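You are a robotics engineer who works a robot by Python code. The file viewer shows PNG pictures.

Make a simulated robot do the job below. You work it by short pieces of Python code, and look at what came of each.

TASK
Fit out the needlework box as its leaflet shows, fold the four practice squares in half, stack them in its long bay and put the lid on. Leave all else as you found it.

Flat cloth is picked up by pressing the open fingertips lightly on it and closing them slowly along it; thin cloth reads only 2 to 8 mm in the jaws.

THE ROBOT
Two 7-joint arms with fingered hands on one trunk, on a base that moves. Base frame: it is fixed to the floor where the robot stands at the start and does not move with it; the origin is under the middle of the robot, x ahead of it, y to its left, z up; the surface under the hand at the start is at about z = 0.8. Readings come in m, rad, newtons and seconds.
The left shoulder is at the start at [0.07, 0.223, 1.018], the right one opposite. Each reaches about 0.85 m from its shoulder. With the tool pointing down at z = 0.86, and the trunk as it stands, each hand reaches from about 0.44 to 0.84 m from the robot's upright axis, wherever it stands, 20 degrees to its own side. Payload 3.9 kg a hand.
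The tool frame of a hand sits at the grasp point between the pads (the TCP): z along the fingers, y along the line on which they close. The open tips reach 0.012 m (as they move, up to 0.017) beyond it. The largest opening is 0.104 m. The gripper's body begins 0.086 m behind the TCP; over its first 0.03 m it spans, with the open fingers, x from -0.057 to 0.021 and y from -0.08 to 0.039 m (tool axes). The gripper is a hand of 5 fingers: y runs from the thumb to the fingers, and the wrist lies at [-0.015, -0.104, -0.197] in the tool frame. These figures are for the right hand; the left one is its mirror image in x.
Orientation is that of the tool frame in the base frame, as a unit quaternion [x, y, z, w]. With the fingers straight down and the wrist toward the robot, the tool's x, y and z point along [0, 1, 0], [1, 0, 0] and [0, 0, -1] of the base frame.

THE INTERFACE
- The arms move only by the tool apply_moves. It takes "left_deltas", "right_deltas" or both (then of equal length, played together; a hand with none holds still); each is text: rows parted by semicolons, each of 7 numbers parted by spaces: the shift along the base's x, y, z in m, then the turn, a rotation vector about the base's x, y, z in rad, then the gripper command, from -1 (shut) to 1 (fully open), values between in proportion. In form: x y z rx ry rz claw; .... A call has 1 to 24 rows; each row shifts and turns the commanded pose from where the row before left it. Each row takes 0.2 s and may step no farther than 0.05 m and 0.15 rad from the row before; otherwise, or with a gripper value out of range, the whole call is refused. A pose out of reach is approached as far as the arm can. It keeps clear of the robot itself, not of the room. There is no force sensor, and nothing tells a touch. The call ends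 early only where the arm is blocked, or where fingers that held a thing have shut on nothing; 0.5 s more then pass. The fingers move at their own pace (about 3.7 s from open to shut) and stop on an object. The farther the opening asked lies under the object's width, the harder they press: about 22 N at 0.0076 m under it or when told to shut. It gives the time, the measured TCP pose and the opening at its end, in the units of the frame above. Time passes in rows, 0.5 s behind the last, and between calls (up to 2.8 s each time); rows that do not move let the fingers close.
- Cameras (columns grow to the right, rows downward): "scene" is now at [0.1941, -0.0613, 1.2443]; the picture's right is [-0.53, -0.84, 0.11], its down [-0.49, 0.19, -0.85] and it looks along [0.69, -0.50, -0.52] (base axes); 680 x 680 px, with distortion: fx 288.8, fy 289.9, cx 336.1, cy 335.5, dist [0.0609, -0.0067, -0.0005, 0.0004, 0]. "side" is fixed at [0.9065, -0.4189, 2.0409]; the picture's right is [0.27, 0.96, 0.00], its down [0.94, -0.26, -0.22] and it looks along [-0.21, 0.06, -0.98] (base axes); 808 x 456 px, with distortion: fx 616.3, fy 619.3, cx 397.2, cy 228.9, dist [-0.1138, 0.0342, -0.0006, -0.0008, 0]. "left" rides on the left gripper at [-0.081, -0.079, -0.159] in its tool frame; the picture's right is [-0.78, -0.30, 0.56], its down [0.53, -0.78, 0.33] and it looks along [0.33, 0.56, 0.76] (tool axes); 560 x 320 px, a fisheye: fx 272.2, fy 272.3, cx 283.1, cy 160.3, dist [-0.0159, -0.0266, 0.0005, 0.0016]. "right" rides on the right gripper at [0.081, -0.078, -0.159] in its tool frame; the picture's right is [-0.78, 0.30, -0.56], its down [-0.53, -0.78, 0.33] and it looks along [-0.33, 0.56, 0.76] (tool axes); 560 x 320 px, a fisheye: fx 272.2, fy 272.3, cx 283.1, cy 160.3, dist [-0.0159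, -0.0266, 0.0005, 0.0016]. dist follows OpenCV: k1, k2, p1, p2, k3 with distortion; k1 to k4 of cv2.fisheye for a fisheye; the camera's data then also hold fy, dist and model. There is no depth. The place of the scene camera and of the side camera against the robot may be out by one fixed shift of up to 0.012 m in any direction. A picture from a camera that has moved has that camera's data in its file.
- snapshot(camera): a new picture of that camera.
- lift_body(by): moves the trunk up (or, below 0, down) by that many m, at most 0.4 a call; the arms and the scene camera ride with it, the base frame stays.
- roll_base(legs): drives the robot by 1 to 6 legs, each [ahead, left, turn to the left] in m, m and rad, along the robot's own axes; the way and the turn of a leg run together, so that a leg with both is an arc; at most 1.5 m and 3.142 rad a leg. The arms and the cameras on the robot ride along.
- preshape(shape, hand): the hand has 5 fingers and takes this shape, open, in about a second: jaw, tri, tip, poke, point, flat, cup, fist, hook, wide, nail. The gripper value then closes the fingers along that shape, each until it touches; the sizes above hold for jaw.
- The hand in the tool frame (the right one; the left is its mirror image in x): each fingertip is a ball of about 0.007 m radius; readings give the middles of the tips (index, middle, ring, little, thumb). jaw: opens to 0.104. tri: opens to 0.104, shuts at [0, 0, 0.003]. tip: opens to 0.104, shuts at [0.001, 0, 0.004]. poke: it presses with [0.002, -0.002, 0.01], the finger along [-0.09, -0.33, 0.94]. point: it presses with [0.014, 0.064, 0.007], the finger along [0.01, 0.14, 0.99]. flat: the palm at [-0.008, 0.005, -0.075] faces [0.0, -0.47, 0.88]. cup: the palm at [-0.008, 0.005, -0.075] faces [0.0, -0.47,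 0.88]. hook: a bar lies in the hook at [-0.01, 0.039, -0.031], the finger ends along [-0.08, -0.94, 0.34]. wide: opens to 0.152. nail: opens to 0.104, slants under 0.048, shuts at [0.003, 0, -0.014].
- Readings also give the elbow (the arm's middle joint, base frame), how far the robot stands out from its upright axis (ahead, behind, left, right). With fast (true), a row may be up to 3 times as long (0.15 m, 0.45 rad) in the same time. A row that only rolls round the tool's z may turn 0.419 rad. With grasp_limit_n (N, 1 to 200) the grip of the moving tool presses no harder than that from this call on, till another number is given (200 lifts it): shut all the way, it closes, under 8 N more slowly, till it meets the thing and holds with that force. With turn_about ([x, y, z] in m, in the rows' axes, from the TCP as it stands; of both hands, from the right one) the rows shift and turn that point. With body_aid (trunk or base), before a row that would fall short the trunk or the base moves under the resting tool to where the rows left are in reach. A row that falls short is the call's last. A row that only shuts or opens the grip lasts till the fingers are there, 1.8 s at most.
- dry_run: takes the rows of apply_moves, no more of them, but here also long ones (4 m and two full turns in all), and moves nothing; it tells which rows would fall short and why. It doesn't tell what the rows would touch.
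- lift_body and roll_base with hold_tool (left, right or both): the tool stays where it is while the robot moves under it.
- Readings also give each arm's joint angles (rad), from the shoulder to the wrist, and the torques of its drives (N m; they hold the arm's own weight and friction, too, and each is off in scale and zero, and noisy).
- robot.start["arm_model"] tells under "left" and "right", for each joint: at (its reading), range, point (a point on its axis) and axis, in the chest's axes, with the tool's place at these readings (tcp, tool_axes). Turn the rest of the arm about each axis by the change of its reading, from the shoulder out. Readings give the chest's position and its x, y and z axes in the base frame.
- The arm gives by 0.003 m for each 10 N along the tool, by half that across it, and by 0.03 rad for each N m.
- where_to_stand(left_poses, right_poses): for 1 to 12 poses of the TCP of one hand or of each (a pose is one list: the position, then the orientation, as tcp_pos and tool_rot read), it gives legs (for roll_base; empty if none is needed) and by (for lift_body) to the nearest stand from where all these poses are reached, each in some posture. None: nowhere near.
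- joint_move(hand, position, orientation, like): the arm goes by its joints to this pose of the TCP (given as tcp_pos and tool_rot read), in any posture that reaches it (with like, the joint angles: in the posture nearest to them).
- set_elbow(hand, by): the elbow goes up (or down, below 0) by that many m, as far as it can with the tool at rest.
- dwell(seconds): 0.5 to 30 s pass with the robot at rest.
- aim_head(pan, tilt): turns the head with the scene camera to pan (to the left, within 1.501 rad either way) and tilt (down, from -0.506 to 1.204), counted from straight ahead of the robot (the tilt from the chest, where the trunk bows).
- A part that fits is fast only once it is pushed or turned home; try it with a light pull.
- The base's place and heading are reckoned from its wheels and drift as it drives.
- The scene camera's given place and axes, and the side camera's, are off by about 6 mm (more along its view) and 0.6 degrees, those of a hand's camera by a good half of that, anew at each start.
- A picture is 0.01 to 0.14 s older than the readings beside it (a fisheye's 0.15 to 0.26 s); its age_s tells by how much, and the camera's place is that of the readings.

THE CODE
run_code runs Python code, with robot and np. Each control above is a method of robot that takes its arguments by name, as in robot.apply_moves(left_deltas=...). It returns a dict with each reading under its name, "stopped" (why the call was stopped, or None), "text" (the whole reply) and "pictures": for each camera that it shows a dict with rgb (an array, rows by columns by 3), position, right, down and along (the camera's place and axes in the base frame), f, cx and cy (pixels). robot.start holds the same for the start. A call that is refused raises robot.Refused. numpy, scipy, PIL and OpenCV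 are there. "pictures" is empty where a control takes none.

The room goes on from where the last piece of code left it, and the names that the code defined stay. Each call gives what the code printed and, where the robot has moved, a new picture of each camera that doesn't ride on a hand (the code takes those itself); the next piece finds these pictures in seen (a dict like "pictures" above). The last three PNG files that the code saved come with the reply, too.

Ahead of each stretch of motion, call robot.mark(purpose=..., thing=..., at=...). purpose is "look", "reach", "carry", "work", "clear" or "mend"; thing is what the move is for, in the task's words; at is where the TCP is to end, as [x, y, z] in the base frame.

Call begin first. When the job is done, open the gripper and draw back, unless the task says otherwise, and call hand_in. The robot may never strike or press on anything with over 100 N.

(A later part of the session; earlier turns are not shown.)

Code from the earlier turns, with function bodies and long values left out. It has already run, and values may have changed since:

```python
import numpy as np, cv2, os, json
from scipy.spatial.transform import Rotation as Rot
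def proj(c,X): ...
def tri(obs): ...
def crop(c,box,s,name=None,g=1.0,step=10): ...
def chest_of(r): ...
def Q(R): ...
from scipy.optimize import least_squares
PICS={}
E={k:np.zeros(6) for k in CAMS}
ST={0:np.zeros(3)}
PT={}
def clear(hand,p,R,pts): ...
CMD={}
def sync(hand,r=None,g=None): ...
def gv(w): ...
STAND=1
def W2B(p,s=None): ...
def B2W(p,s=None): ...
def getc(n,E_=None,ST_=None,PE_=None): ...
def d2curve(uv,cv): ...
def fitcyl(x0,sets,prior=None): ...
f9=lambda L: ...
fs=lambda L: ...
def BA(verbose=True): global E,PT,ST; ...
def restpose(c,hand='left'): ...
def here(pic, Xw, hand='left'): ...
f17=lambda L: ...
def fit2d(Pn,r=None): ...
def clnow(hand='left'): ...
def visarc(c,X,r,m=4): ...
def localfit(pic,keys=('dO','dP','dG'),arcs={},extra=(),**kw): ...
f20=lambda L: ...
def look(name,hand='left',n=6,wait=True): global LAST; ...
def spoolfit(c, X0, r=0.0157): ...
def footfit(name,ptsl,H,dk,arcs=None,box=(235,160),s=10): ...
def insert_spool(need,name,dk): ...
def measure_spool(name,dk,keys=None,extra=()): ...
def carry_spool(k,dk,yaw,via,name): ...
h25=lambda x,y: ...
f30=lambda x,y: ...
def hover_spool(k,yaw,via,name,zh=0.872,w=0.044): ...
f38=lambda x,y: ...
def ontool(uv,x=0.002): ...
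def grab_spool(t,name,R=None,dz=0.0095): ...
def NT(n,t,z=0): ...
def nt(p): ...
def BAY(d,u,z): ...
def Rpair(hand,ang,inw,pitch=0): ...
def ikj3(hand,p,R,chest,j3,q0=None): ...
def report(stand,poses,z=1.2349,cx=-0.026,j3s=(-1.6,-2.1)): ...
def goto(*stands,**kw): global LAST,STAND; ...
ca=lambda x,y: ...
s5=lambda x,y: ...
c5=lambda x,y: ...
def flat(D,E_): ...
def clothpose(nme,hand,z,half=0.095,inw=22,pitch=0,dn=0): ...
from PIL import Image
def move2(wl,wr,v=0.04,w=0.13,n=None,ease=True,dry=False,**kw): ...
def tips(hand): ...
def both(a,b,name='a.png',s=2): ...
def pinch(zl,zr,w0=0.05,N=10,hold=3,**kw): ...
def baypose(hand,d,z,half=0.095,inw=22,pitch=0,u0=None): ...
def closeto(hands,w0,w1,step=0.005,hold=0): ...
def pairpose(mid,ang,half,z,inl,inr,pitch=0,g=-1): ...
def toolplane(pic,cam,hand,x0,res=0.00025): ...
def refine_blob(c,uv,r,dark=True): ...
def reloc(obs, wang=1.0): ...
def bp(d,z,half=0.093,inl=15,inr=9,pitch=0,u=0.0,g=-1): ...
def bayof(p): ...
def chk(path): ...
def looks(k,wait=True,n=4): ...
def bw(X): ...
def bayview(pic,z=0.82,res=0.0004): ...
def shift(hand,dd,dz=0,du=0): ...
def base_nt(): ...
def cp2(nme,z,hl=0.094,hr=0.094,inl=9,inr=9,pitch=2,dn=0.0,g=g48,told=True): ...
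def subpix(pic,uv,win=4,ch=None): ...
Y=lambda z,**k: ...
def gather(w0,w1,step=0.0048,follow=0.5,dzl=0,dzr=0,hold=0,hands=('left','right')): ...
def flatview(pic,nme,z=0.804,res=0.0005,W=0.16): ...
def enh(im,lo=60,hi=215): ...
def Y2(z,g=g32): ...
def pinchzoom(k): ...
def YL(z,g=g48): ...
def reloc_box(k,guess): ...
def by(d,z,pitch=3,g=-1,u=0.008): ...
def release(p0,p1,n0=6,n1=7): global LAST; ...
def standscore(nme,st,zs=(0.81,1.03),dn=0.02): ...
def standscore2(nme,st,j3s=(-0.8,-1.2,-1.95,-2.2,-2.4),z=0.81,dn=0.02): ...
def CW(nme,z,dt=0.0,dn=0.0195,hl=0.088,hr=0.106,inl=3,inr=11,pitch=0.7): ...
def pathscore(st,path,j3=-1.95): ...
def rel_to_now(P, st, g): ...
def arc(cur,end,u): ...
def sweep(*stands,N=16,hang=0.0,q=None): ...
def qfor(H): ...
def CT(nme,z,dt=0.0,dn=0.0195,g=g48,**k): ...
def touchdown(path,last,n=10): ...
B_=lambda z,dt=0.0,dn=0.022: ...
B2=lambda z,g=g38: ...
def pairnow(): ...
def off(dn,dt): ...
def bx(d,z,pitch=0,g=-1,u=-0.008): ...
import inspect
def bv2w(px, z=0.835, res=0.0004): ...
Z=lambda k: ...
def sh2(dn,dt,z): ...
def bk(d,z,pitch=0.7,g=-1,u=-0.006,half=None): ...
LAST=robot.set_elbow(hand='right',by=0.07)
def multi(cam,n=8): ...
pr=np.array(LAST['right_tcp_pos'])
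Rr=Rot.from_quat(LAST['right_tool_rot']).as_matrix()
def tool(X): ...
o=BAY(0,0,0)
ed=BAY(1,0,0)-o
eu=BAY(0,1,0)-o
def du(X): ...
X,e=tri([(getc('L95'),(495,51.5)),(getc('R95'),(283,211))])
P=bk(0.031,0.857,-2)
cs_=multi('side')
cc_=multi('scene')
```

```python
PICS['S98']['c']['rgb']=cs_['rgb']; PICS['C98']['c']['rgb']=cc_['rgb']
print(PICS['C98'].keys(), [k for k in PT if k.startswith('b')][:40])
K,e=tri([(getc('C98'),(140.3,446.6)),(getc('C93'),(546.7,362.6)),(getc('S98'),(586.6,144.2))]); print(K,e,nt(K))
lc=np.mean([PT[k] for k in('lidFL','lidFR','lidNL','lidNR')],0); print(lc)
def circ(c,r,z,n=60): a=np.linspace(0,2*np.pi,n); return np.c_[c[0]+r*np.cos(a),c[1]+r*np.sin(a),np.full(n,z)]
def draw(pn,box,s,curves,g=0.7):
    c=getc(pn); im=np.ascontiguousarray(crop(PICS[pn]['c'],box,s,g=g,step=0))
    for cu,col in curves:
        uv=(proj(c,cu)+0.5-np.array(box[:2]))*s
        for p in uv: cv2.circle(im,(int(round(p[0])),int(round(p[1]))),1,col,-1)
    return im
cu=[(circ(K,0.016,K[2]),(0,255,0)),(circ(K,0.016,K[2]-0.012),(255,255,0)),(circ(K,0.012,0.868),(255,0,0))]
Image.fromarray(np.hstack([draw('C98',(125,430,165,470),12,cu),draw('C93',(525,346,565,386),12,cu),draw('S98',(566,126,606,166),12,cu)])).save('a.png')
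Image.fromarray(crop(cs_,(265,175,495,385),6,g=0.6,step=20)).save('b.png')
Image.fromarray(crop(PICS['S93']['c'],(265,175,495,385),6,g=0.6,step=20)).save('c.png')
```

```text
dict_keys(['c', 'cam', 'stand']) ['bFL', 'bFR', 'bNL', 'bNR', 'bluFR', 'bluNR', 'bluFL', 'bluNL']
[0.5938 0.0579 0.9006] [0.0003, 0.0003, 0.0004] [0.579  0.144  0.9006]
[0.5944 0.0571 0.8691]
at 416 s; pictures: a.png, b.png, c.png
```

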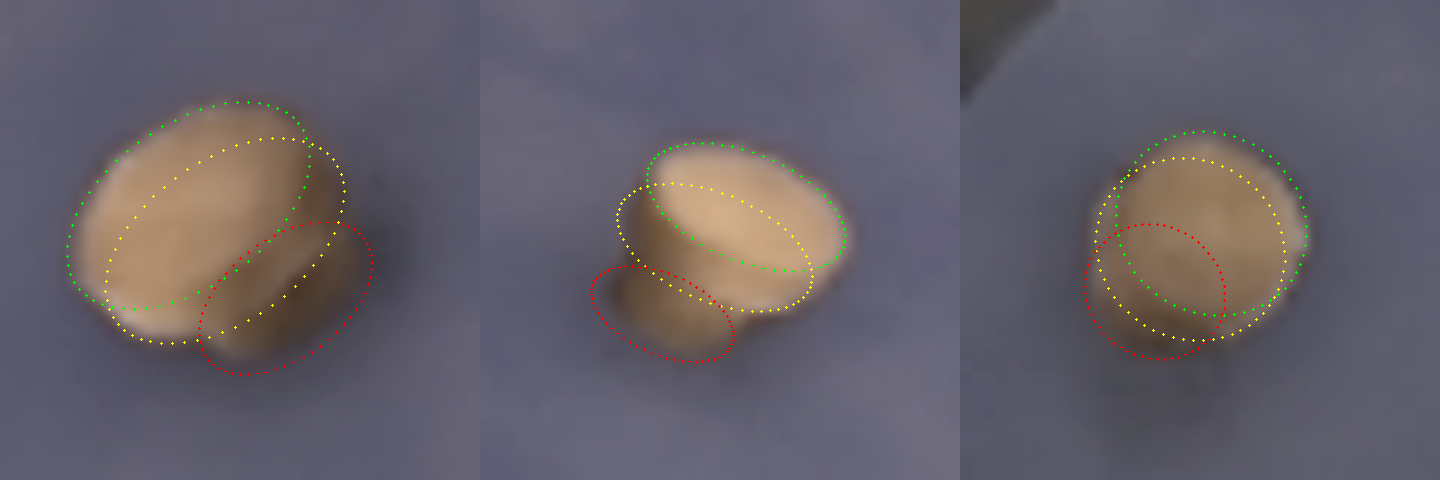

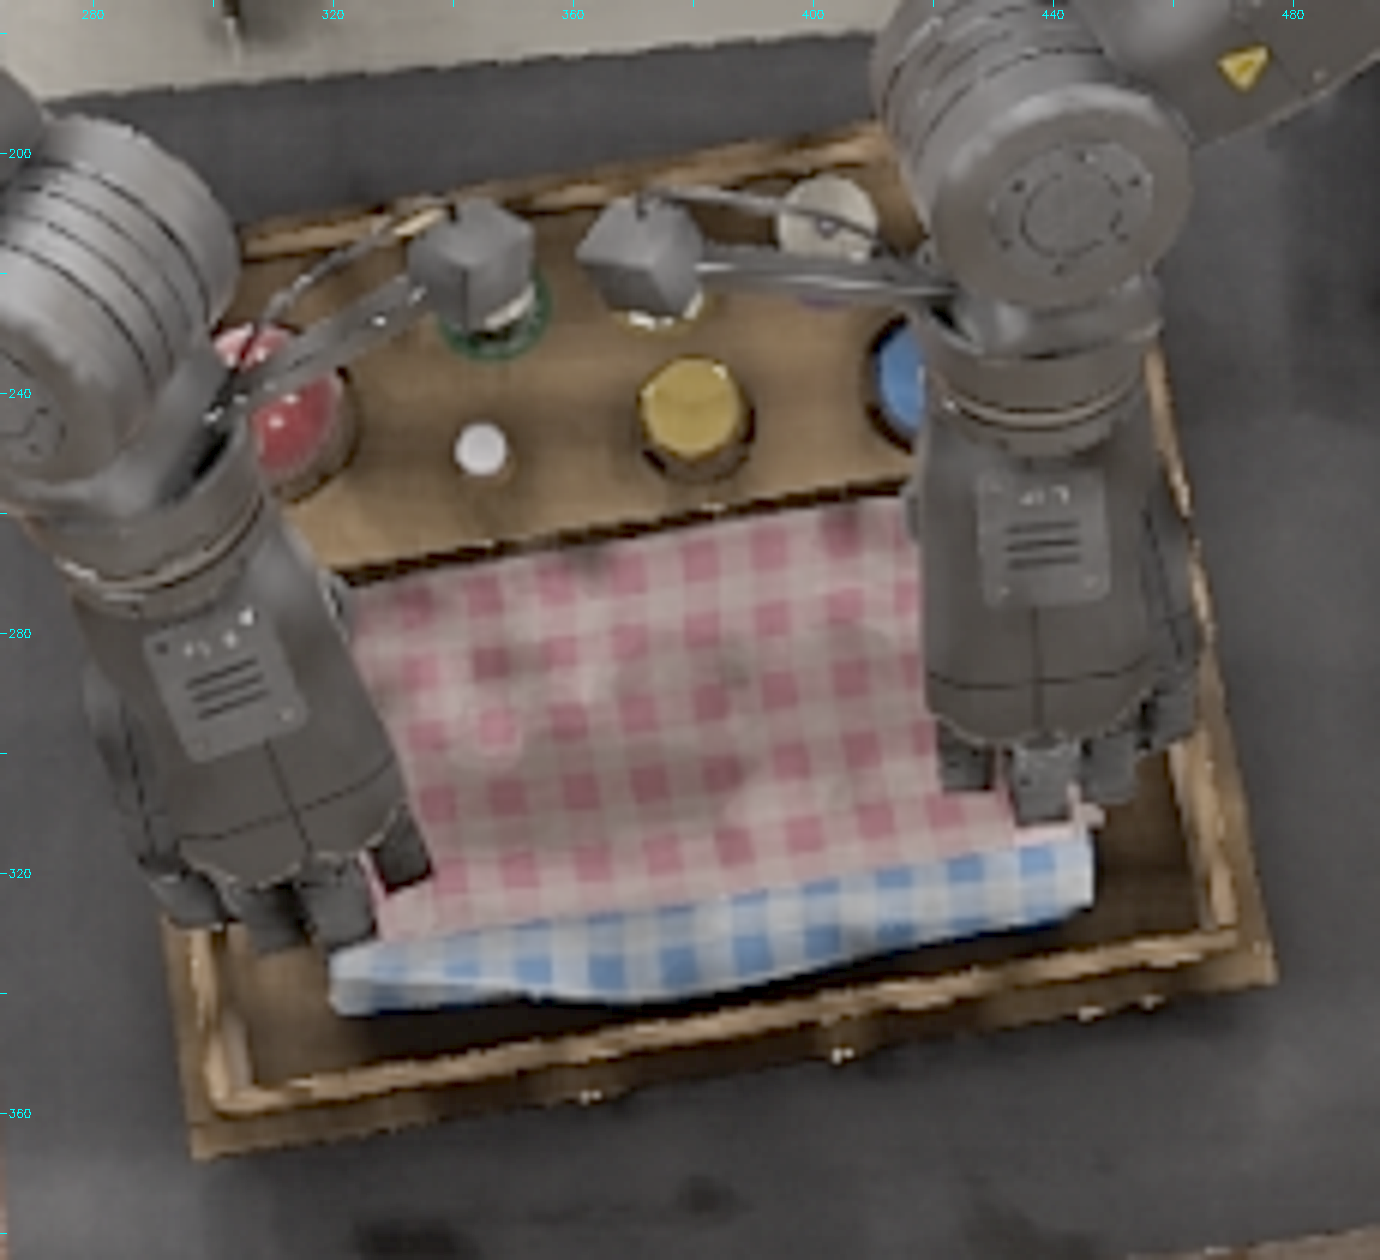

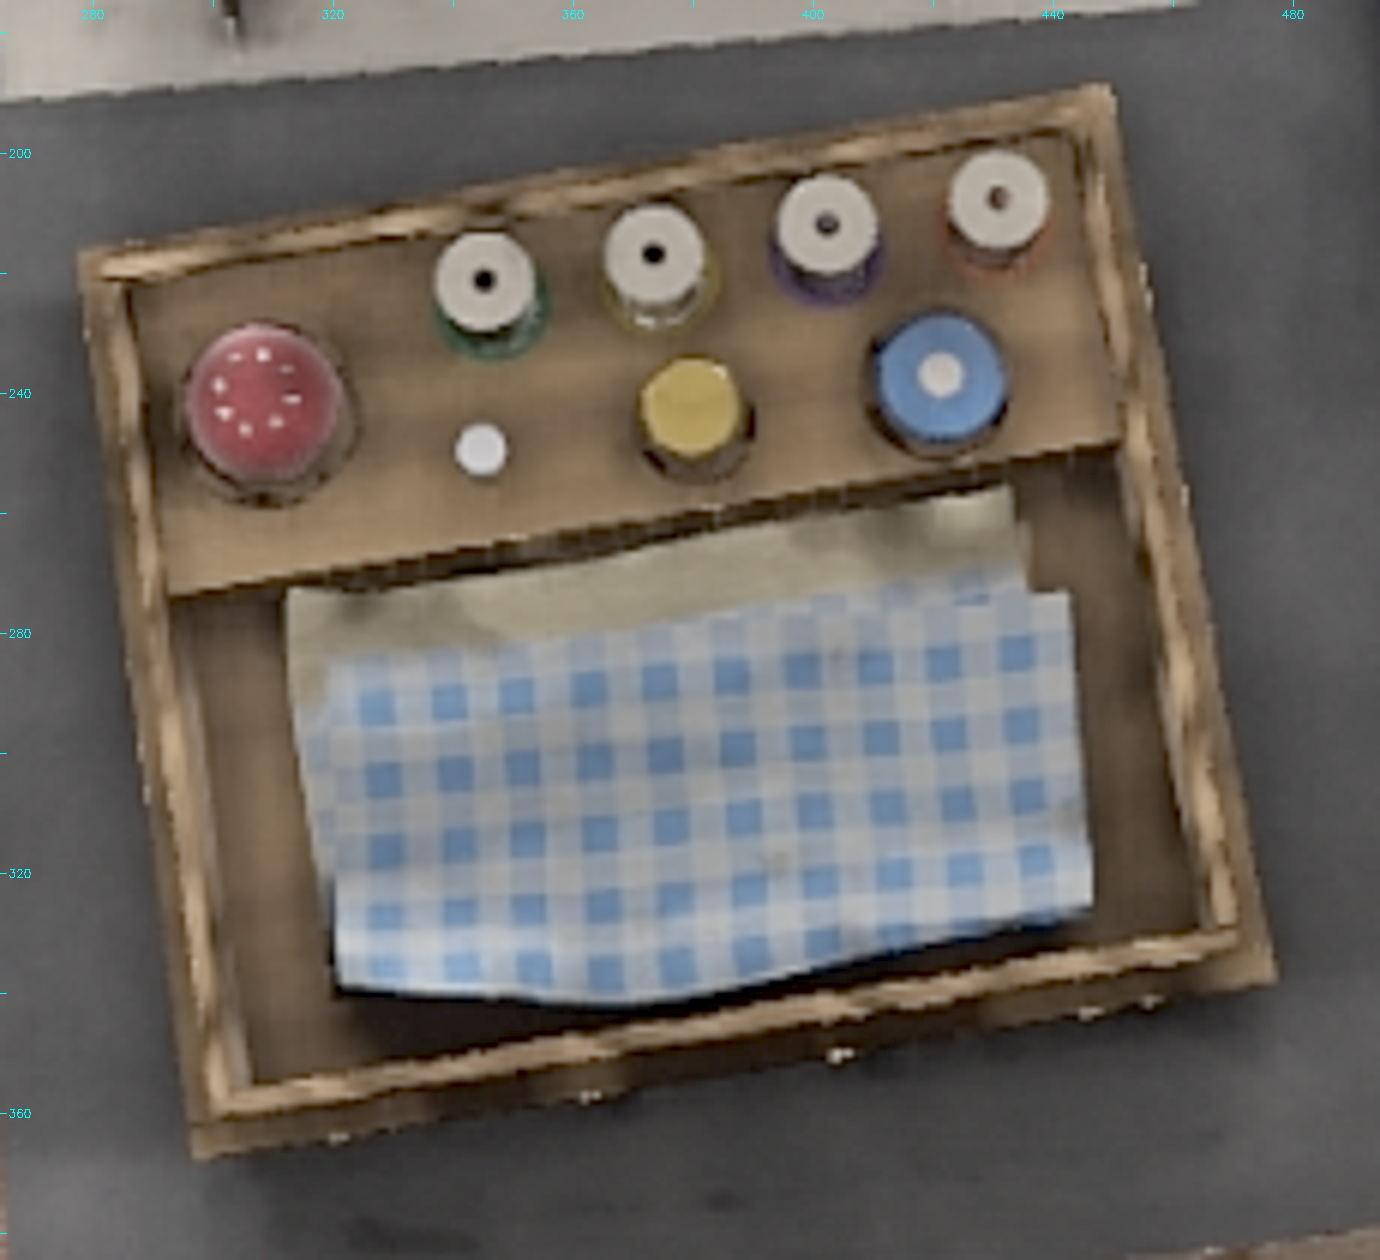

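```python
from scipy.ndimage import map_coordinates, gaussian_filter1d
def prof_edges(c,A,B,n=30,sr=3.0,feat=None,t0=0.06,t1=0.94,minstep=4):
    # returns pixels of the strongest colour step across the projected segment AB
    ts=np.linspace(t0,t1,n); X=A+ts[:,None]*(B-A); uv=proj(c,X); uv2=proj(c,X+1e-4*(B-A)); d=uv2-uv; d/=np.linalg.norm(d,axis=1)[:,None]; nr=np.c_[-d[:,1],d[:,0]]
    s=np.arange(-sr-1.5,sr+1.51,0.1); rgb=c['rgb'].astype(float); out=[]
    F=feat(rgb) if feat else rgb
    if F.ndim==2: F=F[...,None]
    for i in range(n):
        if not(3<uv[i,0]<rgb.shape[1]-4 and 3<uv[i,1]<rgb.shape[0]-4): continue
        pr_=0
        for k in(-1,0,1):
            P=uv[i]+s[:,None]*nr[i]+k*d[i]; pr_=pr_+np.stack([map_coordinates(F[...,j],[P[:,1],P[:,0]],order=1,mode='nearest') for j in range(F.shape[2])],1)/3
        g=np.linalg.norm(gaussian_filter1d(pr_,6,axis=0,order=1),axis=1)*10; m=np.abs(s)<=sr; j=np.argmax(np.where(m,g,0))
        if g[j]<minstep or abs(s[j])>sr-0.15: continue
        out.append((ts[i],uv[i]+s[j]*nr[i],nr[i],g[j]))
    return out
def rect(cx,cy,z,yaw,a,b,rx=0,ry=0,dz=0):
    R=Rot.from_euler('z',yaw,degrees=True).as_matrix()@Rot.from_rotvec(np.radians([rx,ry,0])).as_matrix(); c0=np.array([cx,cy,z])
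    return {k:c0+R@np.array([sx*a,sy*b,dz]) for k,(sx,sy) in dict(FL=(1,1),FR=(1,-1),NR=(-1,-1),NL=(-1,1)).items()}
def rcurve(r,n=40):
    ks=['FL','FR','NR','NL','FL']; return np.vstack([r[ks[i]]+np.linspace(0,1,n)[:,None]*(r[ks[i+1]]-r[ks[i]]) for i in range(4)])
bc=np.mean([PT[k] for k in('bFL','bFR','bNL','bNR')],0); print(bc,[np.round(PT[k],4) for k in('bFL','bFR','bNL','bNR')])
cu=[(rcurve(rect(bc[0],bc[1],0.859,-6.3,0.1385,0.165)),(0,255,0)),(rcurve(rect(bc[0],bc[1],0.839,-6.3,0.149,0.175)),(255,255,0)),(rcurve(rect(bc[0],bc[1],0.80,-6.3,0.149,0.175)),(255,0,0))]
Image.fromarray(draw('S93',(265,175,495,385),6,cu,0.6)).save('a.png')
cu=[(rcurve(rect(lc[0],lc[1],0.869,-8.2,0.1455,0.1705)),(0,255,0)),(rcurve(rect(lc[0],lc[1],0.802,-8.2,0.1455,0.1705)),(255,0,0))]
Image.fromarray(draw('S93',(470,60,700,255),6,cu,0.6)).save('b.png')
Image.fromarray(draw('C93',(440,305,680,480),6,cu,0.6)).save('c.png')
```

```text
[ 0.723  -0.4112  0.859 ] [array([ 0.8779, -0.2637,  0.8591]), array([ 0.843, -0.588,  0.859]), array([ 0.6037, -0.2327,  0.859 ]), array([ 0.5673, -0.5602,  0.859 ])]
at 416 s; pictures: a.png, b.png, c.png
```

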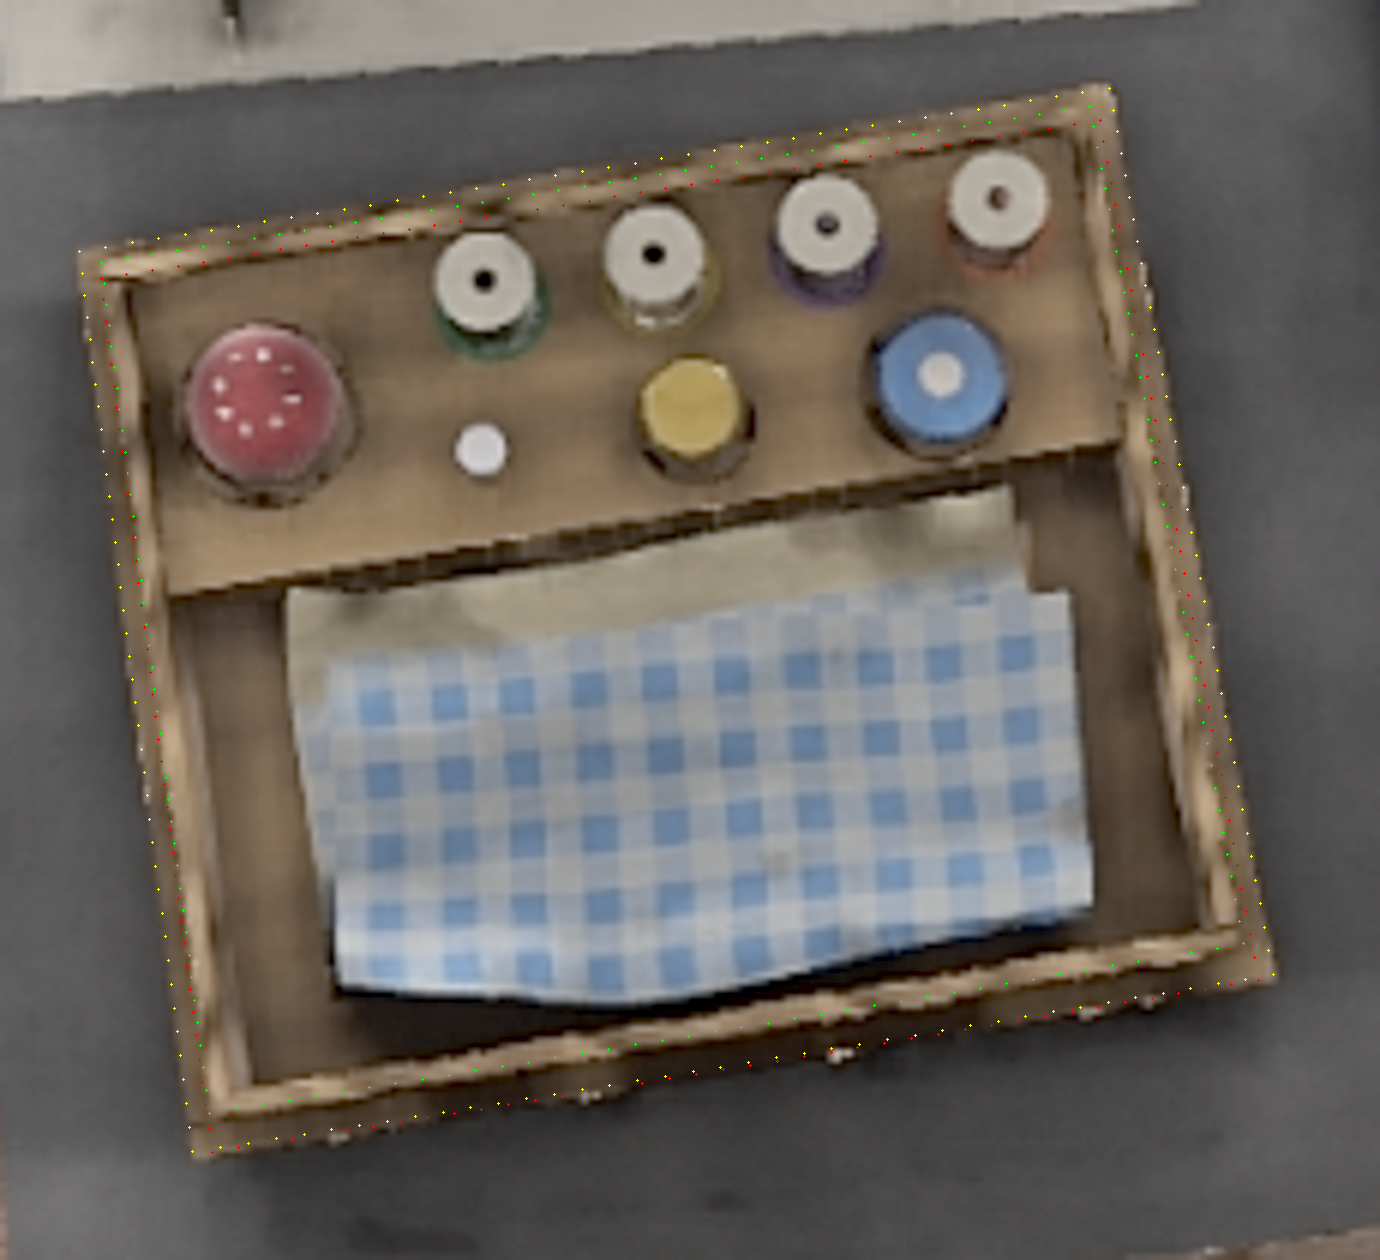

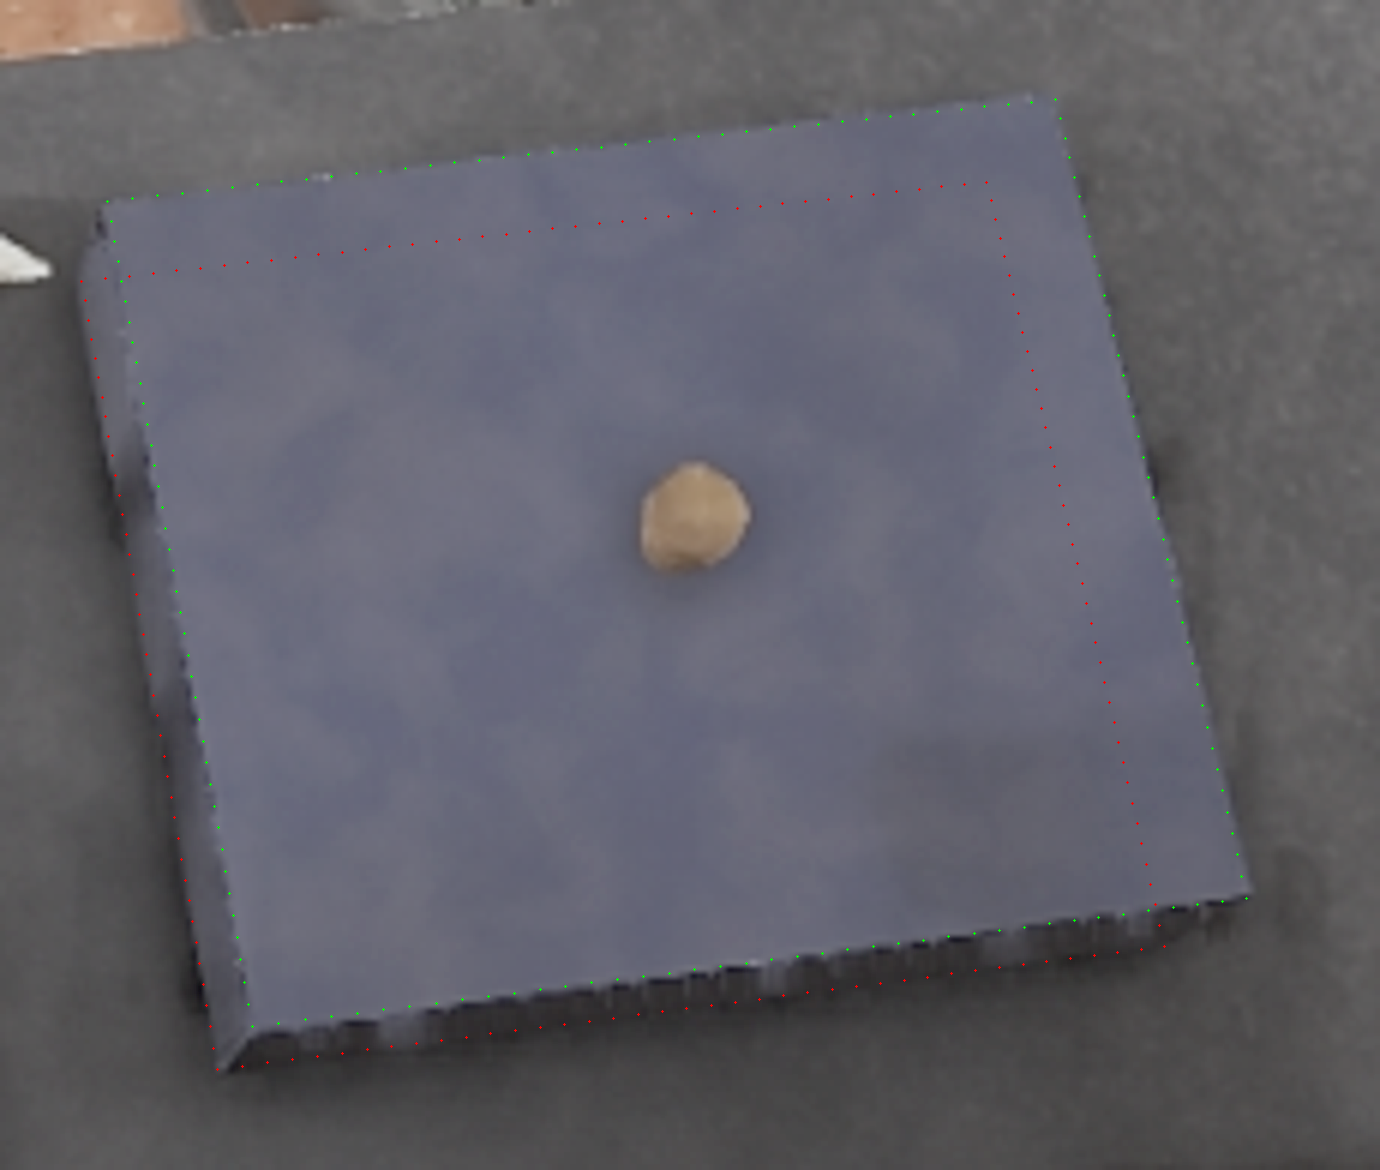

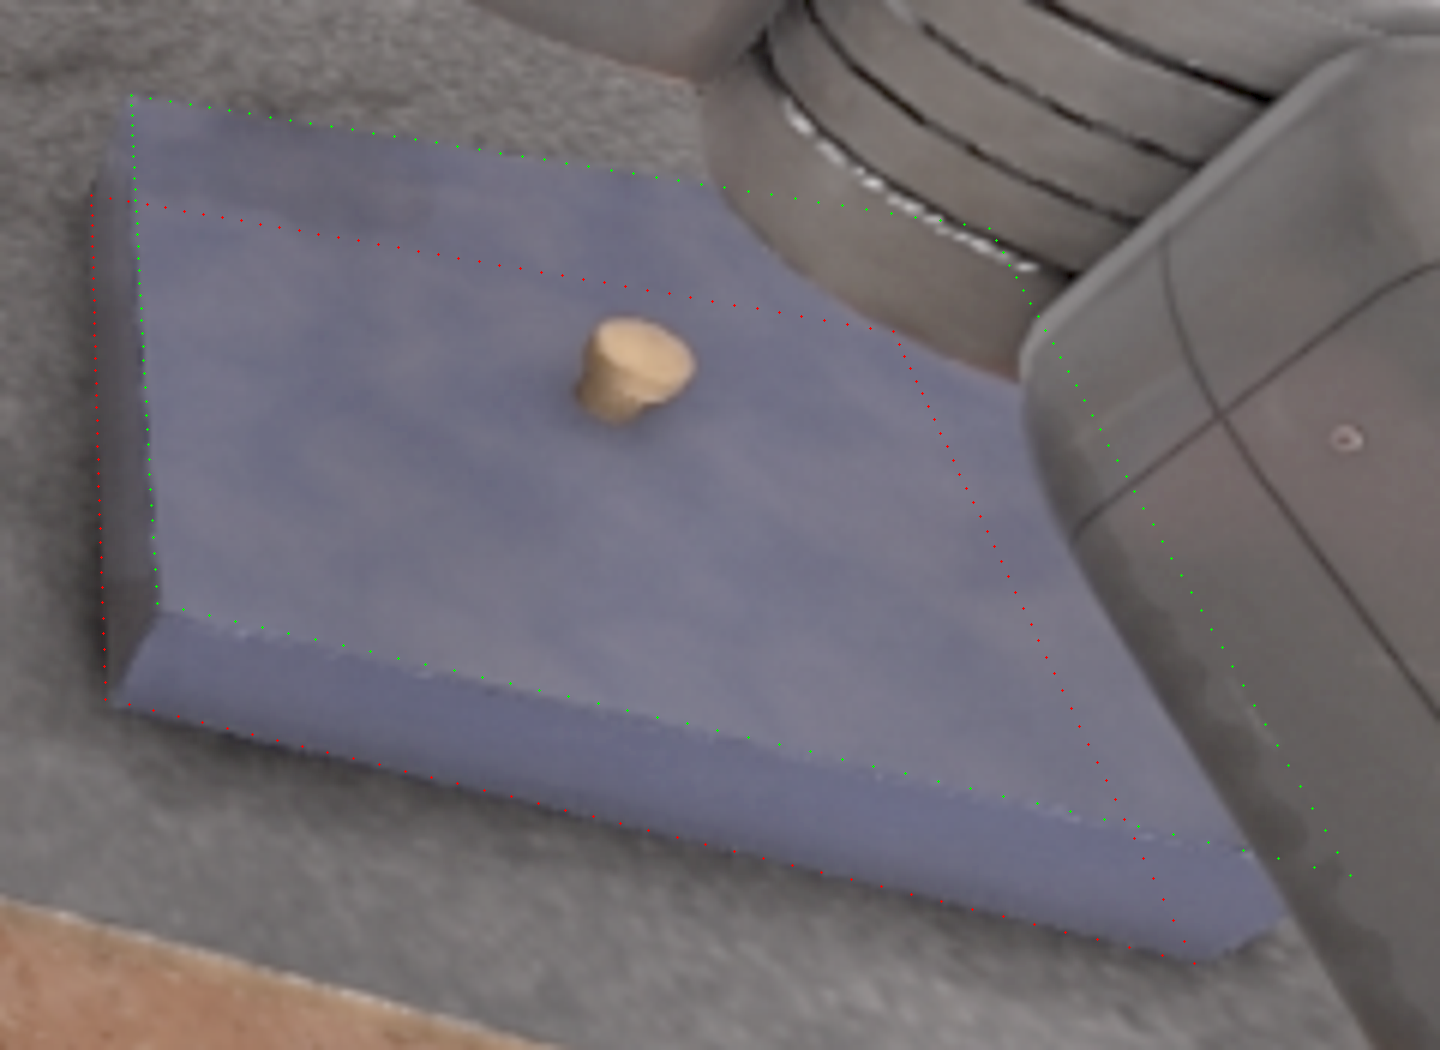

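```python
Sav=dict(getc('S93')); Sav['rgb']=np.mean([PICS[k]['c']['rgb'] for k in('S89','S90','S91','S92','S93')],0)
SIDES={'F':('FL','FR'),'R':('FR','NR'),'N':('NR','NL'),'L':('NL','FL')}
def fit_rect(x0,model,views,free,it=3,sr=(3,2,1.5),verbose=True,prior=None):
    # model(x)-> {name: rect}; views: [(cam, [(rectname, side, feat, t0, t1)])]
    x=np.array(x0,float); free=list(free)
    for k in range(it):
        M=model(x); obs=[]
        for vi,(c,es) in enumerate(views):
            for rn,sd,ft,t0,t1 in es:
                A,B=M[rn][SIDES[sd][0]],M[rn][SIDES[sd][1]]; e=prof_edges(c,A,B,sr=sr[min(k,len(sr)-1)],feat=ft,t0=t0,t1=t1,minstep=1.5)
                if len(e)>2: obs.append((vi,c,rn,sd,np.array([q[0] for q in e]),np.array([q[1] for q in e]),np.array([q[2] for q in e])))
        def res(v,split=False):
            y=x.copy(); y[free]=v; M=model(y); r=[]
            for vi,c,rn,sd,ts,uv,nr in obs:
                A,B=M[rn][SIDES[sd][0]],M[rn][SIDES[sd][1]]; r.append(((proj(c,A+ts[:,None]*(B-A))-uv)*nr).sum(1))
            return r if split else np.concatenate(r+([prior(y)] if prior else []))
        s=least_squares(res,x[free],loss='soft_l1',f_scale=0.3,x_scale=[0.001 if abs(v)<3 else 0.1 for v in x[free]]); x[free]=s.x
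    if verbose: print(np.round(x,4).tolist()); print('   ',[(o[0],o[2]+o[3],len(r),round(float(np.median(r)),2),round(float(np.median(np.abs(r-np.median(r)))),2)) for o,r in zip(obs,res(s.x,True))])
    return x
brown=lambda I:I[...,0]-I[...,2]
blue=lambda I:I[...,2]-0.5*(I[...,0]+I[...,1])
def boxm(x): return {'led':rect(x[0],x[1],x[2],x[3],x[4],x[5]),'bot':rect(x[0],x[1],0.80,x[3],x[4],x[5])}
for ft in(brown,None):
    BX=fit_rect([bc[0],bc[1],0.839,-6.3,0.149,0.175],boxm,[(Sav,[('led',s,ft,0.05,0.95) for s in 'FRNL'])],[0,1,3,4,5],sr=(2,1.3,1.0))
def lidm(x): return {'top':rect(x[0],x[1],x[2],x[3],x[6],x[7],x[4],x[5]),'bot':rect(x[0],x[1],x[2],x[3],x[6],x[7],x[4],x[5],-x[8])}
for ft in(blue,None):
    LD=fit_rect([lc[0],lc[1],0.869,-8.2,0,0,0.1455,0.1705,0.067],lidm,[(Sav,[('top','N',ft,.05,.95),('top','L',ft,.05,.95),('top','F',None,.05,.95),('bot','R',ft,.05,.95),('top','R',None,.3,.95)]),(getc('C98'),[('top','F',ft,.05,.9),('top','L',ft,.05,.3),('top','N',None,.05,.7),('bot','N',ft,.05,.7),('bot','R',ft,.3,.95)]),(getc('C93'),[('top','F',ft,.05,.6),('top','L',None,.05,.95),('bot','N',ft,.05,.95)])],[0,1,2,3,6,7,8],sr=(2,1.5,1.2))
```

```text
[0.7242, -0.4112, 0.839, -6.16, 0.1505, 0.1755]
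    [(0, 'ledF', 29, -0.07, 0.17), (0, 'ledR', 30, -0.01, 0.09), (0, 'ledN', 21, 0.09, 0.08), (0, 'ledL', 30, 0.0, 0.1)]
[0.7243, -0.4113, 0.839, -6.1975, 0.151, 0.1753]
    [(0, 'ledF', 29, 0.12, 0.29), (0, 'ledR', 30, 0.0, 0.1), (0, 'ledN', 26, 0.02, 0.11), (0, 'ledL', 30, -0.0, 0.15)]
[0.5944, 0.0572, 0.8691, -7.7651, 0.0, 0.0, 0.1466, 0.1714, 0.0655]
    [(0, 'topN', 30, -0.2, 0.1), (0, 'topL', 30, -0.0, 0.1), (0, 'topF', 30, -0.01, 0.19), (0, 'botR', 22, -0.02, 0.15), (0, 'topR', 28, 0.04, 0.16), (1, 'topF', 30, 0.11, 0.09), (1, 'topL', 19, 0.2, 0.1), (1, 'topN', 29, 0.31, 0.22), (1, 'botN', 30, -0.1, 0.15), (1, 'botR', 4, 0.1, 0.45), (2, 'topF', 30, -0.2, 0.1), (2, 'topL', 27, -0.3, 0.2), (2, 'botN', 30, 0.05, 0.15)]
[0.5943, 0.0571, 0.8691, -7.777, 0.0, 0.0, 0.1466, 0.1713, 0.0652]
    [(0, 'topN', 30, -0.35, 0.15), (0, 'topL', 30, 0.04, 0.15), (0, 'topF', 30, -0.05, 0.15), (0, 'botR', 28, 0.02, 0.15), (0, 'topR', 28, 0.07, 0.15), (1, 'topF', 30, 0.15, 0.15), (1, 'topL', 18, 0.14, 0.15), (1, 'topN', 30, 0.29, 0.2), (1, 'botN', 30, -0.1, 0.1), (1, 'botR', 18, -0.07, 0.45), (2, 'topF', 30, -0.2, 0.1), (2, 'topL', 27, -0.21, 0.2), (2, 'botN', 30, 0.02, 0.1)]
at 416 s; pictures: none, as the robot has not moved
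```

```python
BX=np.array([0.7242,-0.4112,0.839,-6.18,0.1507,0.1754]); LD=np.array([0.5943,0.0571,0.8691,-7.77,0,0,0.1466,0.1713,0.0653])
dyaw=np.degrees(ST[STAND][2]); ch=chest_of(LAST)
def Lp(xy,z,yaw,inl,pitch=0,g=-1): return (W2B(np.array([xy[0],xy[1],z])),Rpair('left',yaw-dyaw,inl,pitch),g)
for inl in(0,15,30,45):
    print('inl',inl)
    for j3 in(-1.95,-1.5):
        q=np.array(LAST['left_joint angles'])
        for nm,P in [('mid',Lp((0.74,-0.10),0.98,-7.8,inl)),('knob',Lp(LD[:2],0.883,-7.77,inl)),('via',Lp((0.78,-0.05),0.99,-7,inl)),('box+',Lp(BX[:2],0.98,-6.2,inl)),('box',Lp(BX[:2],0.915,-6.2,inl))]:
            q,e,pts=ikj3('left',P[0],P[1],ch,j3,q); pw=[B2W(x) for x in pts]
            print('  ',j3,nm,'e%.3f'%e,np.round(q,2),'clear %.3f'%min(clear('left',B2W(P[0]),P[1],pw).values()),'elb',np.round(nt(pw[3]),2))
```

```text
inl 0
   -1.95 mid e0.000 [ 1.74  0.91 -1.95  1.92  0.93 -1.02  1.27] clear 0.120 elb [0.47 0.26 1.26]
   -1.95 knob e0.000 [ 1.36  1.56 -1.95  2.25  0.47 -0.77  1.24] clear 0.131 elb [0.28 0.34 1.22]
   -1.95 via e0.000 [ 1.76  0.97 -1.95  1.77  1.05 -0.93  1.06] clear 0.165 elb [0.45 0.27 1.26]
   -1.95 box+ e0.000 [ 1.72 -0.02 -1.95  1.33  1.12 -1.17  1.59] clear 0.124 elb [ 0.58 -0.02  1.27]
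   -1.95 box e0.000 [ 1.56 -0.03 -1.95  1.27  0.97 -1.14  1.62] clear 0.080 elb [ 0.58 -0.02  1.22]
   -1.5 mid e0.000 [ 1.39  0.95 -1.5   1.92  0.86 -1.2   1.12] clear 0.120 elb [0.46 0.26 1.19]
   -1.5 knob e0.000 [ 0.91  1.56 -1.5   2.25  0.48 -0.77  1.23] clear 0.131 elb [0.28 0.34 1.22]
   -1.5 via e0.000 [ 1.42  1.   -1.5   1.77  0.97 -1.1   0.94] clear 0.165 elb [0.45 0.27 1.2 ]
   -1.5 box+ e0.000 [ 1.4   0.03 -1.5   1.33  0.75 -1.45  1.38] clear 0.074 elb [ 0.57 -0.    1.17]
   -1.5 box e0.000 [ 1.26  0.01 -1.5   1.27  0.61 -1.38  1.37] clear 0.026 elb [ 0.56 -0.01  1.13]
inl 15
   -1.95 mid e0.000 [ 1.74  0.97 -1.95  1.88  1.06 -0.84  0.92] clear 0.111 elb [0.45 0.27 1.26]
   -1.95 knob e0.000 [ 1.38  1.59 -1.95  2.19  0.71 -0.56  0.79] clear 0.160 elb [0.26 0.34 1.22]
   -1.95 via e0.000 [ 1.76  1.01 -1.95  1.72  1.24 -0.78  0.66] clear 0.162 elb [0.44 0.28 1.26]
   -1.95 box+ e0.000 [ 1.72  0.05 -1.95  1.38  1.12 -1.    1.36] clear 0.127 elb [0.58 0.01 1.27]
   -1.95 box e0.000 [ 1.57  0.04 -1.95  1.32  0.96 -0.97  1.39] clear 0.082 elb [0.58 0.   1.22]
   -1.5 mid e0.000 [ 1.39  1.   -1.5   1.88  1.   -1.02  0.78] clear 0.111 elb [0.45 0.27 1.2 ]
   -1.5 knob e0.000 [ 0.92  1.59 -1.5   2.19  0.7  -0.56  0.81] clear 0.160 elb [0.27 0.34 1.23]
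   -1.5 via e0.000 [ 1.42  1.04 -1.5   1.72  1.15 -0.95  0.57] clear 0.162 elb [0.44 0.28 1.2 ]
   -1.5 box+ e0.000 [ 1.4   0.1  -1.5   1.38  0.81 -1.29  1.14] clear 0.079 elb [0.57 0.02 1.18]
   -1.5 box e0.000 [ 1.26  0.09 -1.5   1.32  0.67 -1.22  1.14] clear 0.033 elb [0.56 0.02 1.13]
inl 30
   -1.95 mid e0.000 [ 1.74  0.99 -1.95  1.81  1.31 -0.71  0.46] clear 0.115 elb [0.45 0.27 1.25]
   -1.95 knob e0.000 [ 1.41  1.6  -1.95  2.1   1.17 -0.46  0.15] clear 0.191 elb [0.26 0.34 1.22]
   -1.95 via e0.000 [ 1.75  1.02 -1.95  1.63  1.55 -0.69  0.16] clear 0.172 elb [0.44 0.28 1.26]
   -1.95 box+ e0.000 [ 1.72  0.11 -1.95  1.39  1.2  -0.83  1.06] clear 0.128 elb [0.58 0.03 1.27]
   -1.95 box e0.000 [ 1.57  0.1  -1.95  1.33  1.04 -0.79  1.09] clear 0.087 elb [0.58 0.02 1.22]
   -1.5 mid e0.000 [ 1.39  1.02 -1.5   1.81  1.23 -0.9   0.38] clear 0.115 elb [0.44 0.28 1.2 ]
   -1.5 knob e0.000 [ 0.95  1.6  -1.5   2.1   1.17 -0.44  0.16] clear 0.191 elb [0.27 0.34 1.23]
   -1.5 via e0.000 [ 1.43  1.04 -1.5   1.63  1.41 -0.87  0.14] clear 0.172 elb [0.43 0.28 1.21]
   -1.5 box+ e0.000 [ 1.41  0.16 -1.5   1.39  0.92 -1.13  0.86] clear 0.086 elb [0.57 0.04 1.18]
   -1.5 box e0.000 [ 1.27  0.14 -1.5   1.33  0.8  -1.05  0.85] clear 0.042 elb [0.56 0.03 1.13]
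inl 45
   -1.95 mid e0.000 [ 1.73  0.98 -1.95  1.72  1.67 -0.67 -0.08] clear 0.132 elb [0.45 0.27 1.25]
   -1.95 knob e0.000 [ 1.43  1.57 -1.95  2.    1.68 -0.5  -0.52] clear 0.219 elb [0.27 0.34 1.22]
   -1.95 via e0.000 [ 1.74  1.   -1.95  1.52  1.9  -0.72 -0.38] clear 0.191 elb [0.45 0.27 1.26]
   -1.95 box+ e0.000 [ 1.71  0.15 -1.95  1.35  1.4  -0.69  0.64] clear 0.124 elb [0.58 0.04 1.27]
   -1.95 box e0.000 [ 1.56  0.13 -1.95  1.29  1.25 -0.64  0.67] clear 0.092 elb [0.58 0.03 1.22]
   -1.5 mid e0.000 [ 1.4   1.01 -1.5   1.72  1.51 -0.86 -0.08] clear 0.132 elb [0.44 0.28 1.2 ]
   -1.5 knob e0.000 [ 0.98  1.57 -1.5   2.    1.68 -0.5  -0.52] clear 0.219 elb [0.27 0.34 1.22]
   -1.5 via e0.000 [ 1.43  1.02 -1.5   1.52  1.69 -0.89 -0.32] clear 0.191 elb [0.44 0.28 1.21]
   -1.5 box+ e0.000 [ 1.41  0.19 -1.5   1.35  1.11 -0.99  0.51] clear 0.094 elb [0.57 0.05 1.18]
   -1.5 box e0.000 [ 1.28  0.18 -1.5   1.29  1.   -0.92  0.49] clear 0.053 elb [0.56 0.05 1.14]
at 416 s; pictures: none, as the robot has not moved
```

```python
Rc=getc('R98'); pr=B2W(np.array(LAST['right_tcp_pos'])); Zw=Rot.from_euler('z',ST[STAND][2]).as_matrix(); Rr=Zw@Rot.from_quat(LAST['right_tool_rot']).as_matrix()
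def cam_at(c,p0,R0,p,R):
    d=dict(c); M=R@R0.T; d['position']=p+M@(np.array(c['position'])-p0)
    for k in('right','down','along'): d[k]=M@np.array(c[k])
    return d
led=rect(BX[0],BX[1],0.839,BX[3],BX[4],BX[5]); top=rect(BX[0],BX[1],0.95,BX[3],0.1466,0.1713)
for n_,t_,z,inr in[(0.74,-0.60,0.97,50),(0.76,-0.62,0.96,70),(0.78,-0.62,0.98,70),(0.8,-0.6,0.98,85),(0.72,-0.62,1.0,70),(0.8,-0.62,0.98,60)]:
    p=NT(n_,t_,z); R=Rpair('right',-8.8,inr,0); c=cam_at(Rc,pr,Rr,p,R)
    q,e,pts=ikj3('right',W2B(p),Zw.T@R,ch,-1.95,np.array(LAST['right_joint angles'])); pw=[B2W(x) for x in pts]
    print((n_,t_,z,inr),'e%.3f'%e,np.round(q,2),'clear %.3f'%min(clear('right',p,R,pw).values()),'elb',np.round(nt(pw[3]),2),[np.round(proj(c,X)).ravel().tolist() for X in(led['NR'],led['FR'],top['NR'],top['FR'])])
```

```text
(0.74, -0.6, 0.97, 50) e0.000 [ 1.7   1.15 -1.95  1.38  2.19 -0.85 -0.92] clear 0.132 elb [ 0.39 -0.73  1.24] [[108.0, 140.0], [309.0, 123.0], [115.0, 77.0], [356.0, 86.0]]
(0.76, -0.62, 0.96, 70) e0.000 [ 1.62  0.96 -1.95  0.97  2.46 -1.16 -1.48] clear 0.180 elb [ 0.45 -0.69  1.23] [[135.0, 91.0], [331.0, 147.0], [158.0, 22.0], [383.0, 114.0]]
(0.78, -0.62, 0.98, 70) e0.000 [ 1.64  0.88 -1.95  0.85  2.49 -1.23 -1.49] clear 0.171 elb [ 0.46 -0.68  1.24] [[118.0, 96.0], [314.0, 149.0], [134.0, 31.0], [363.0, 115.0]]
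(0.8, -0.6, 0.98, 85) e0.000 [ 1.56  0.62 -1.95  0.42  2.56 -1.53 -1.79] clear 0.118 elb [ 0.52 -0.61  1.22] [[134.0, 87.0], [319.0, 184.0], [157.0, 24.0], [374.0, 157.0]]
(0.72, -0.62, 1.0, 70) e0.000 [ 1.75  1.12 -1.95  1.23  2.36 -1.17 -1.34] clear 0.186 elb [ 0.4  -0.72  1.25] [[159.0, 116.0], [332.0, 161.0], [185.0, 62.0], [379.0, 134.0]]
(0.8, -0.62, 0.98, 60) e0.000 [ 1.64  0.87 -1.95  0.85  2.47 -1.12 -1.33] clear 0.170 elb [ 0.47 -0.68  1.24] [[81.0, 109.0], [289.0, 129.0], [83.0, 43.0], [336.0, 90.0]]
at 416 s; pictures: none, as the robot has not moved
```

```python
cl_=multi('left'); cr_=multi('right'); PICS['L98']['c']['rgb']=cl_['rgb']; PICS['R98']['c']['rgb']=cr_['rgb']
Image.fromarray(np.hstack([crop(cl_,(420,50,500,120),8,g=0.8,step=10),crop(cr_,(220,160,300,230),8,g=0.8,step=10)])).save('a.png')
Image.fromarray(np.hstack([crop(cc_,(380,330,440,380),10,g=0.8,step=10),crop(cs_,(305,310,365,360),10,g=0.8,step=10)])).save('b.png')
for nm,o_ in {'blueR':[('L98',(460.5,67.5)),('R98',(275,196)),('S98',(320.3,334.7))],'blueL':[('L98',(294,188)),('R98',(127,55)),('S98',(446,325))],'pinkFL':[('L98',(340,297)),('R98',(38,125))],'pinkFR':[('L98',(532,157)),('R98',(205,292))],'tp':[('R98',(17.5,151.5)),('S93',(421,236.5))]}.items():
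    X,e=tri([(getc(p),uv) for p,uv in o_]); print(nm,du(X),e)
```

```text
blueR [ 0.1272 -0.1197  0.8559] [0.0039, 0.0039, 0.0009]
blueL [0.1461 0.1197 0.8344] [0.0009, 0.0018, 0.001]
pinkFL [0.0101 0.1312 0.8199] [0.0024, 0.0024]
pinkFR [ 0.0066 -0.1242  0.8214] [0.0009, 0.0009]
tp [-0.0261  0.099   0.869 ] [0.0014, 0.0014]
at 416 s; pictures: a.png, b.png
```

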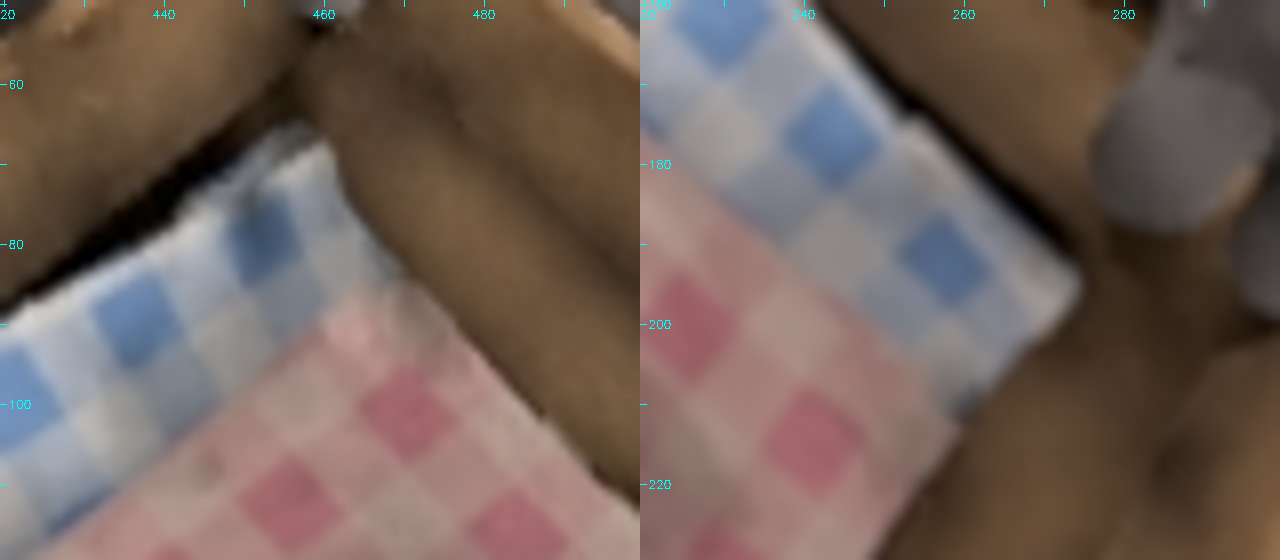

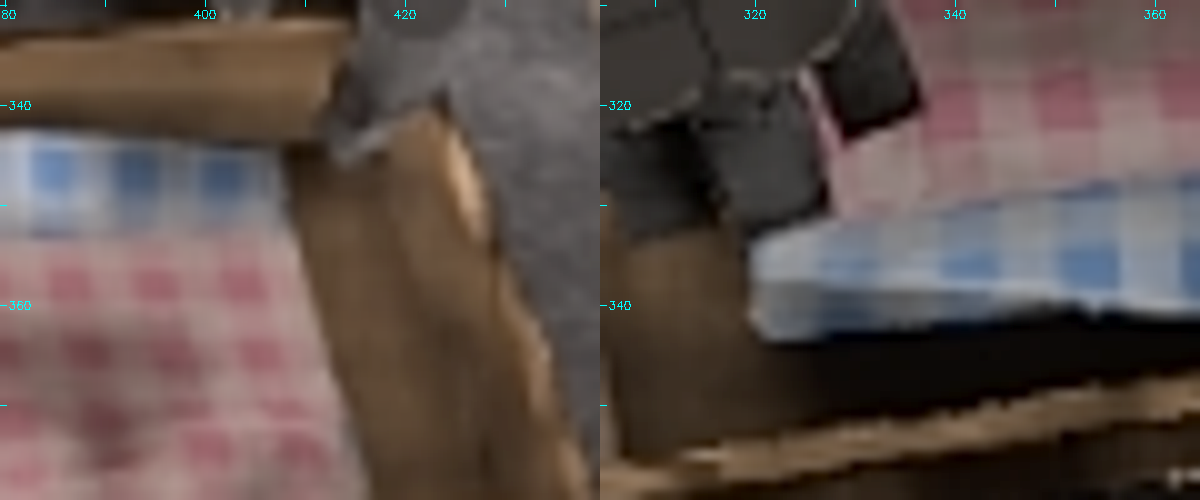

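```python
robot.mark(purpose='reach',thing='lid',at=[float(v) for v in W2B(np.r_[LD[:2],0.883])])
LAST=robot.preshape(shape='tri',hand='left'); sync('left'); CMD['left'][2]=1.0
print(tips('left').tolist())
INL=25
def Kp(z,g,xy=None,yaw=None):
    p,R,g=Lp(LD[:2] if xy is None else xy,z,LD[3] if yaw is None else yaw,INL,0,g); return (p-R@np.array([0.002,0,0]),R,g)
Pp=(W2B(NT(0.79,-0.60,0.975)),Rpair('right',-8.8-dyaw,45,0),gv(0.034))
wl=[Lp((0.745,-0.12),0.975,-7.8,16,0,gv(0.08)),Kp(0.96,gv(0.062),xy=(0.625,0.04)),Kp(0.935,gv(0.056))]
chk([(w,Pp) for w in wl])
move2(wl,[Pp],dry=True,n=16)
```

```text
[[-0.0074, 0.0563, 0.0036], [0.0078, 0.0576, 0.0045], [0.025, -0.0079, -0.0523], [0.0358, -0.0093, -0.0583], [0.0001, -0.0585, 0.0023]]
left ['e0.000 c0.109', 'e0.000 c0.175', 'e0.000 c0.190'] [ 1.58  1.68 -1.94  2.21  1.19 -0.64  0.25]
right ['e0.000 c0.161', 'e0.000 c0.161', 'e0.000 c0.161'] [ 1.69  1.   -1.96  1.18  2.25 -0.84 -0.9 ]
16 every row is in reach
left fingertips at the last pose, as now bent (base frame): [[0.63, 0.008, 0.932], [0.641, 0.02, 0.932], [0.596, 0.072, 0.988], [0.602, 0.082, 0.993], [0.54, 0.08, 0.933]]
right fingertips at the last pose, as now bent (base frame): [[0.678, -0.703, 0.97], [0.688, -0.717, 0.97], [0.698, -0.729, 0.974], [0.707, -0.742, 0.986], [0.641, -0.735, 0.971]]
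at 417 s; pictures: scene, side
```

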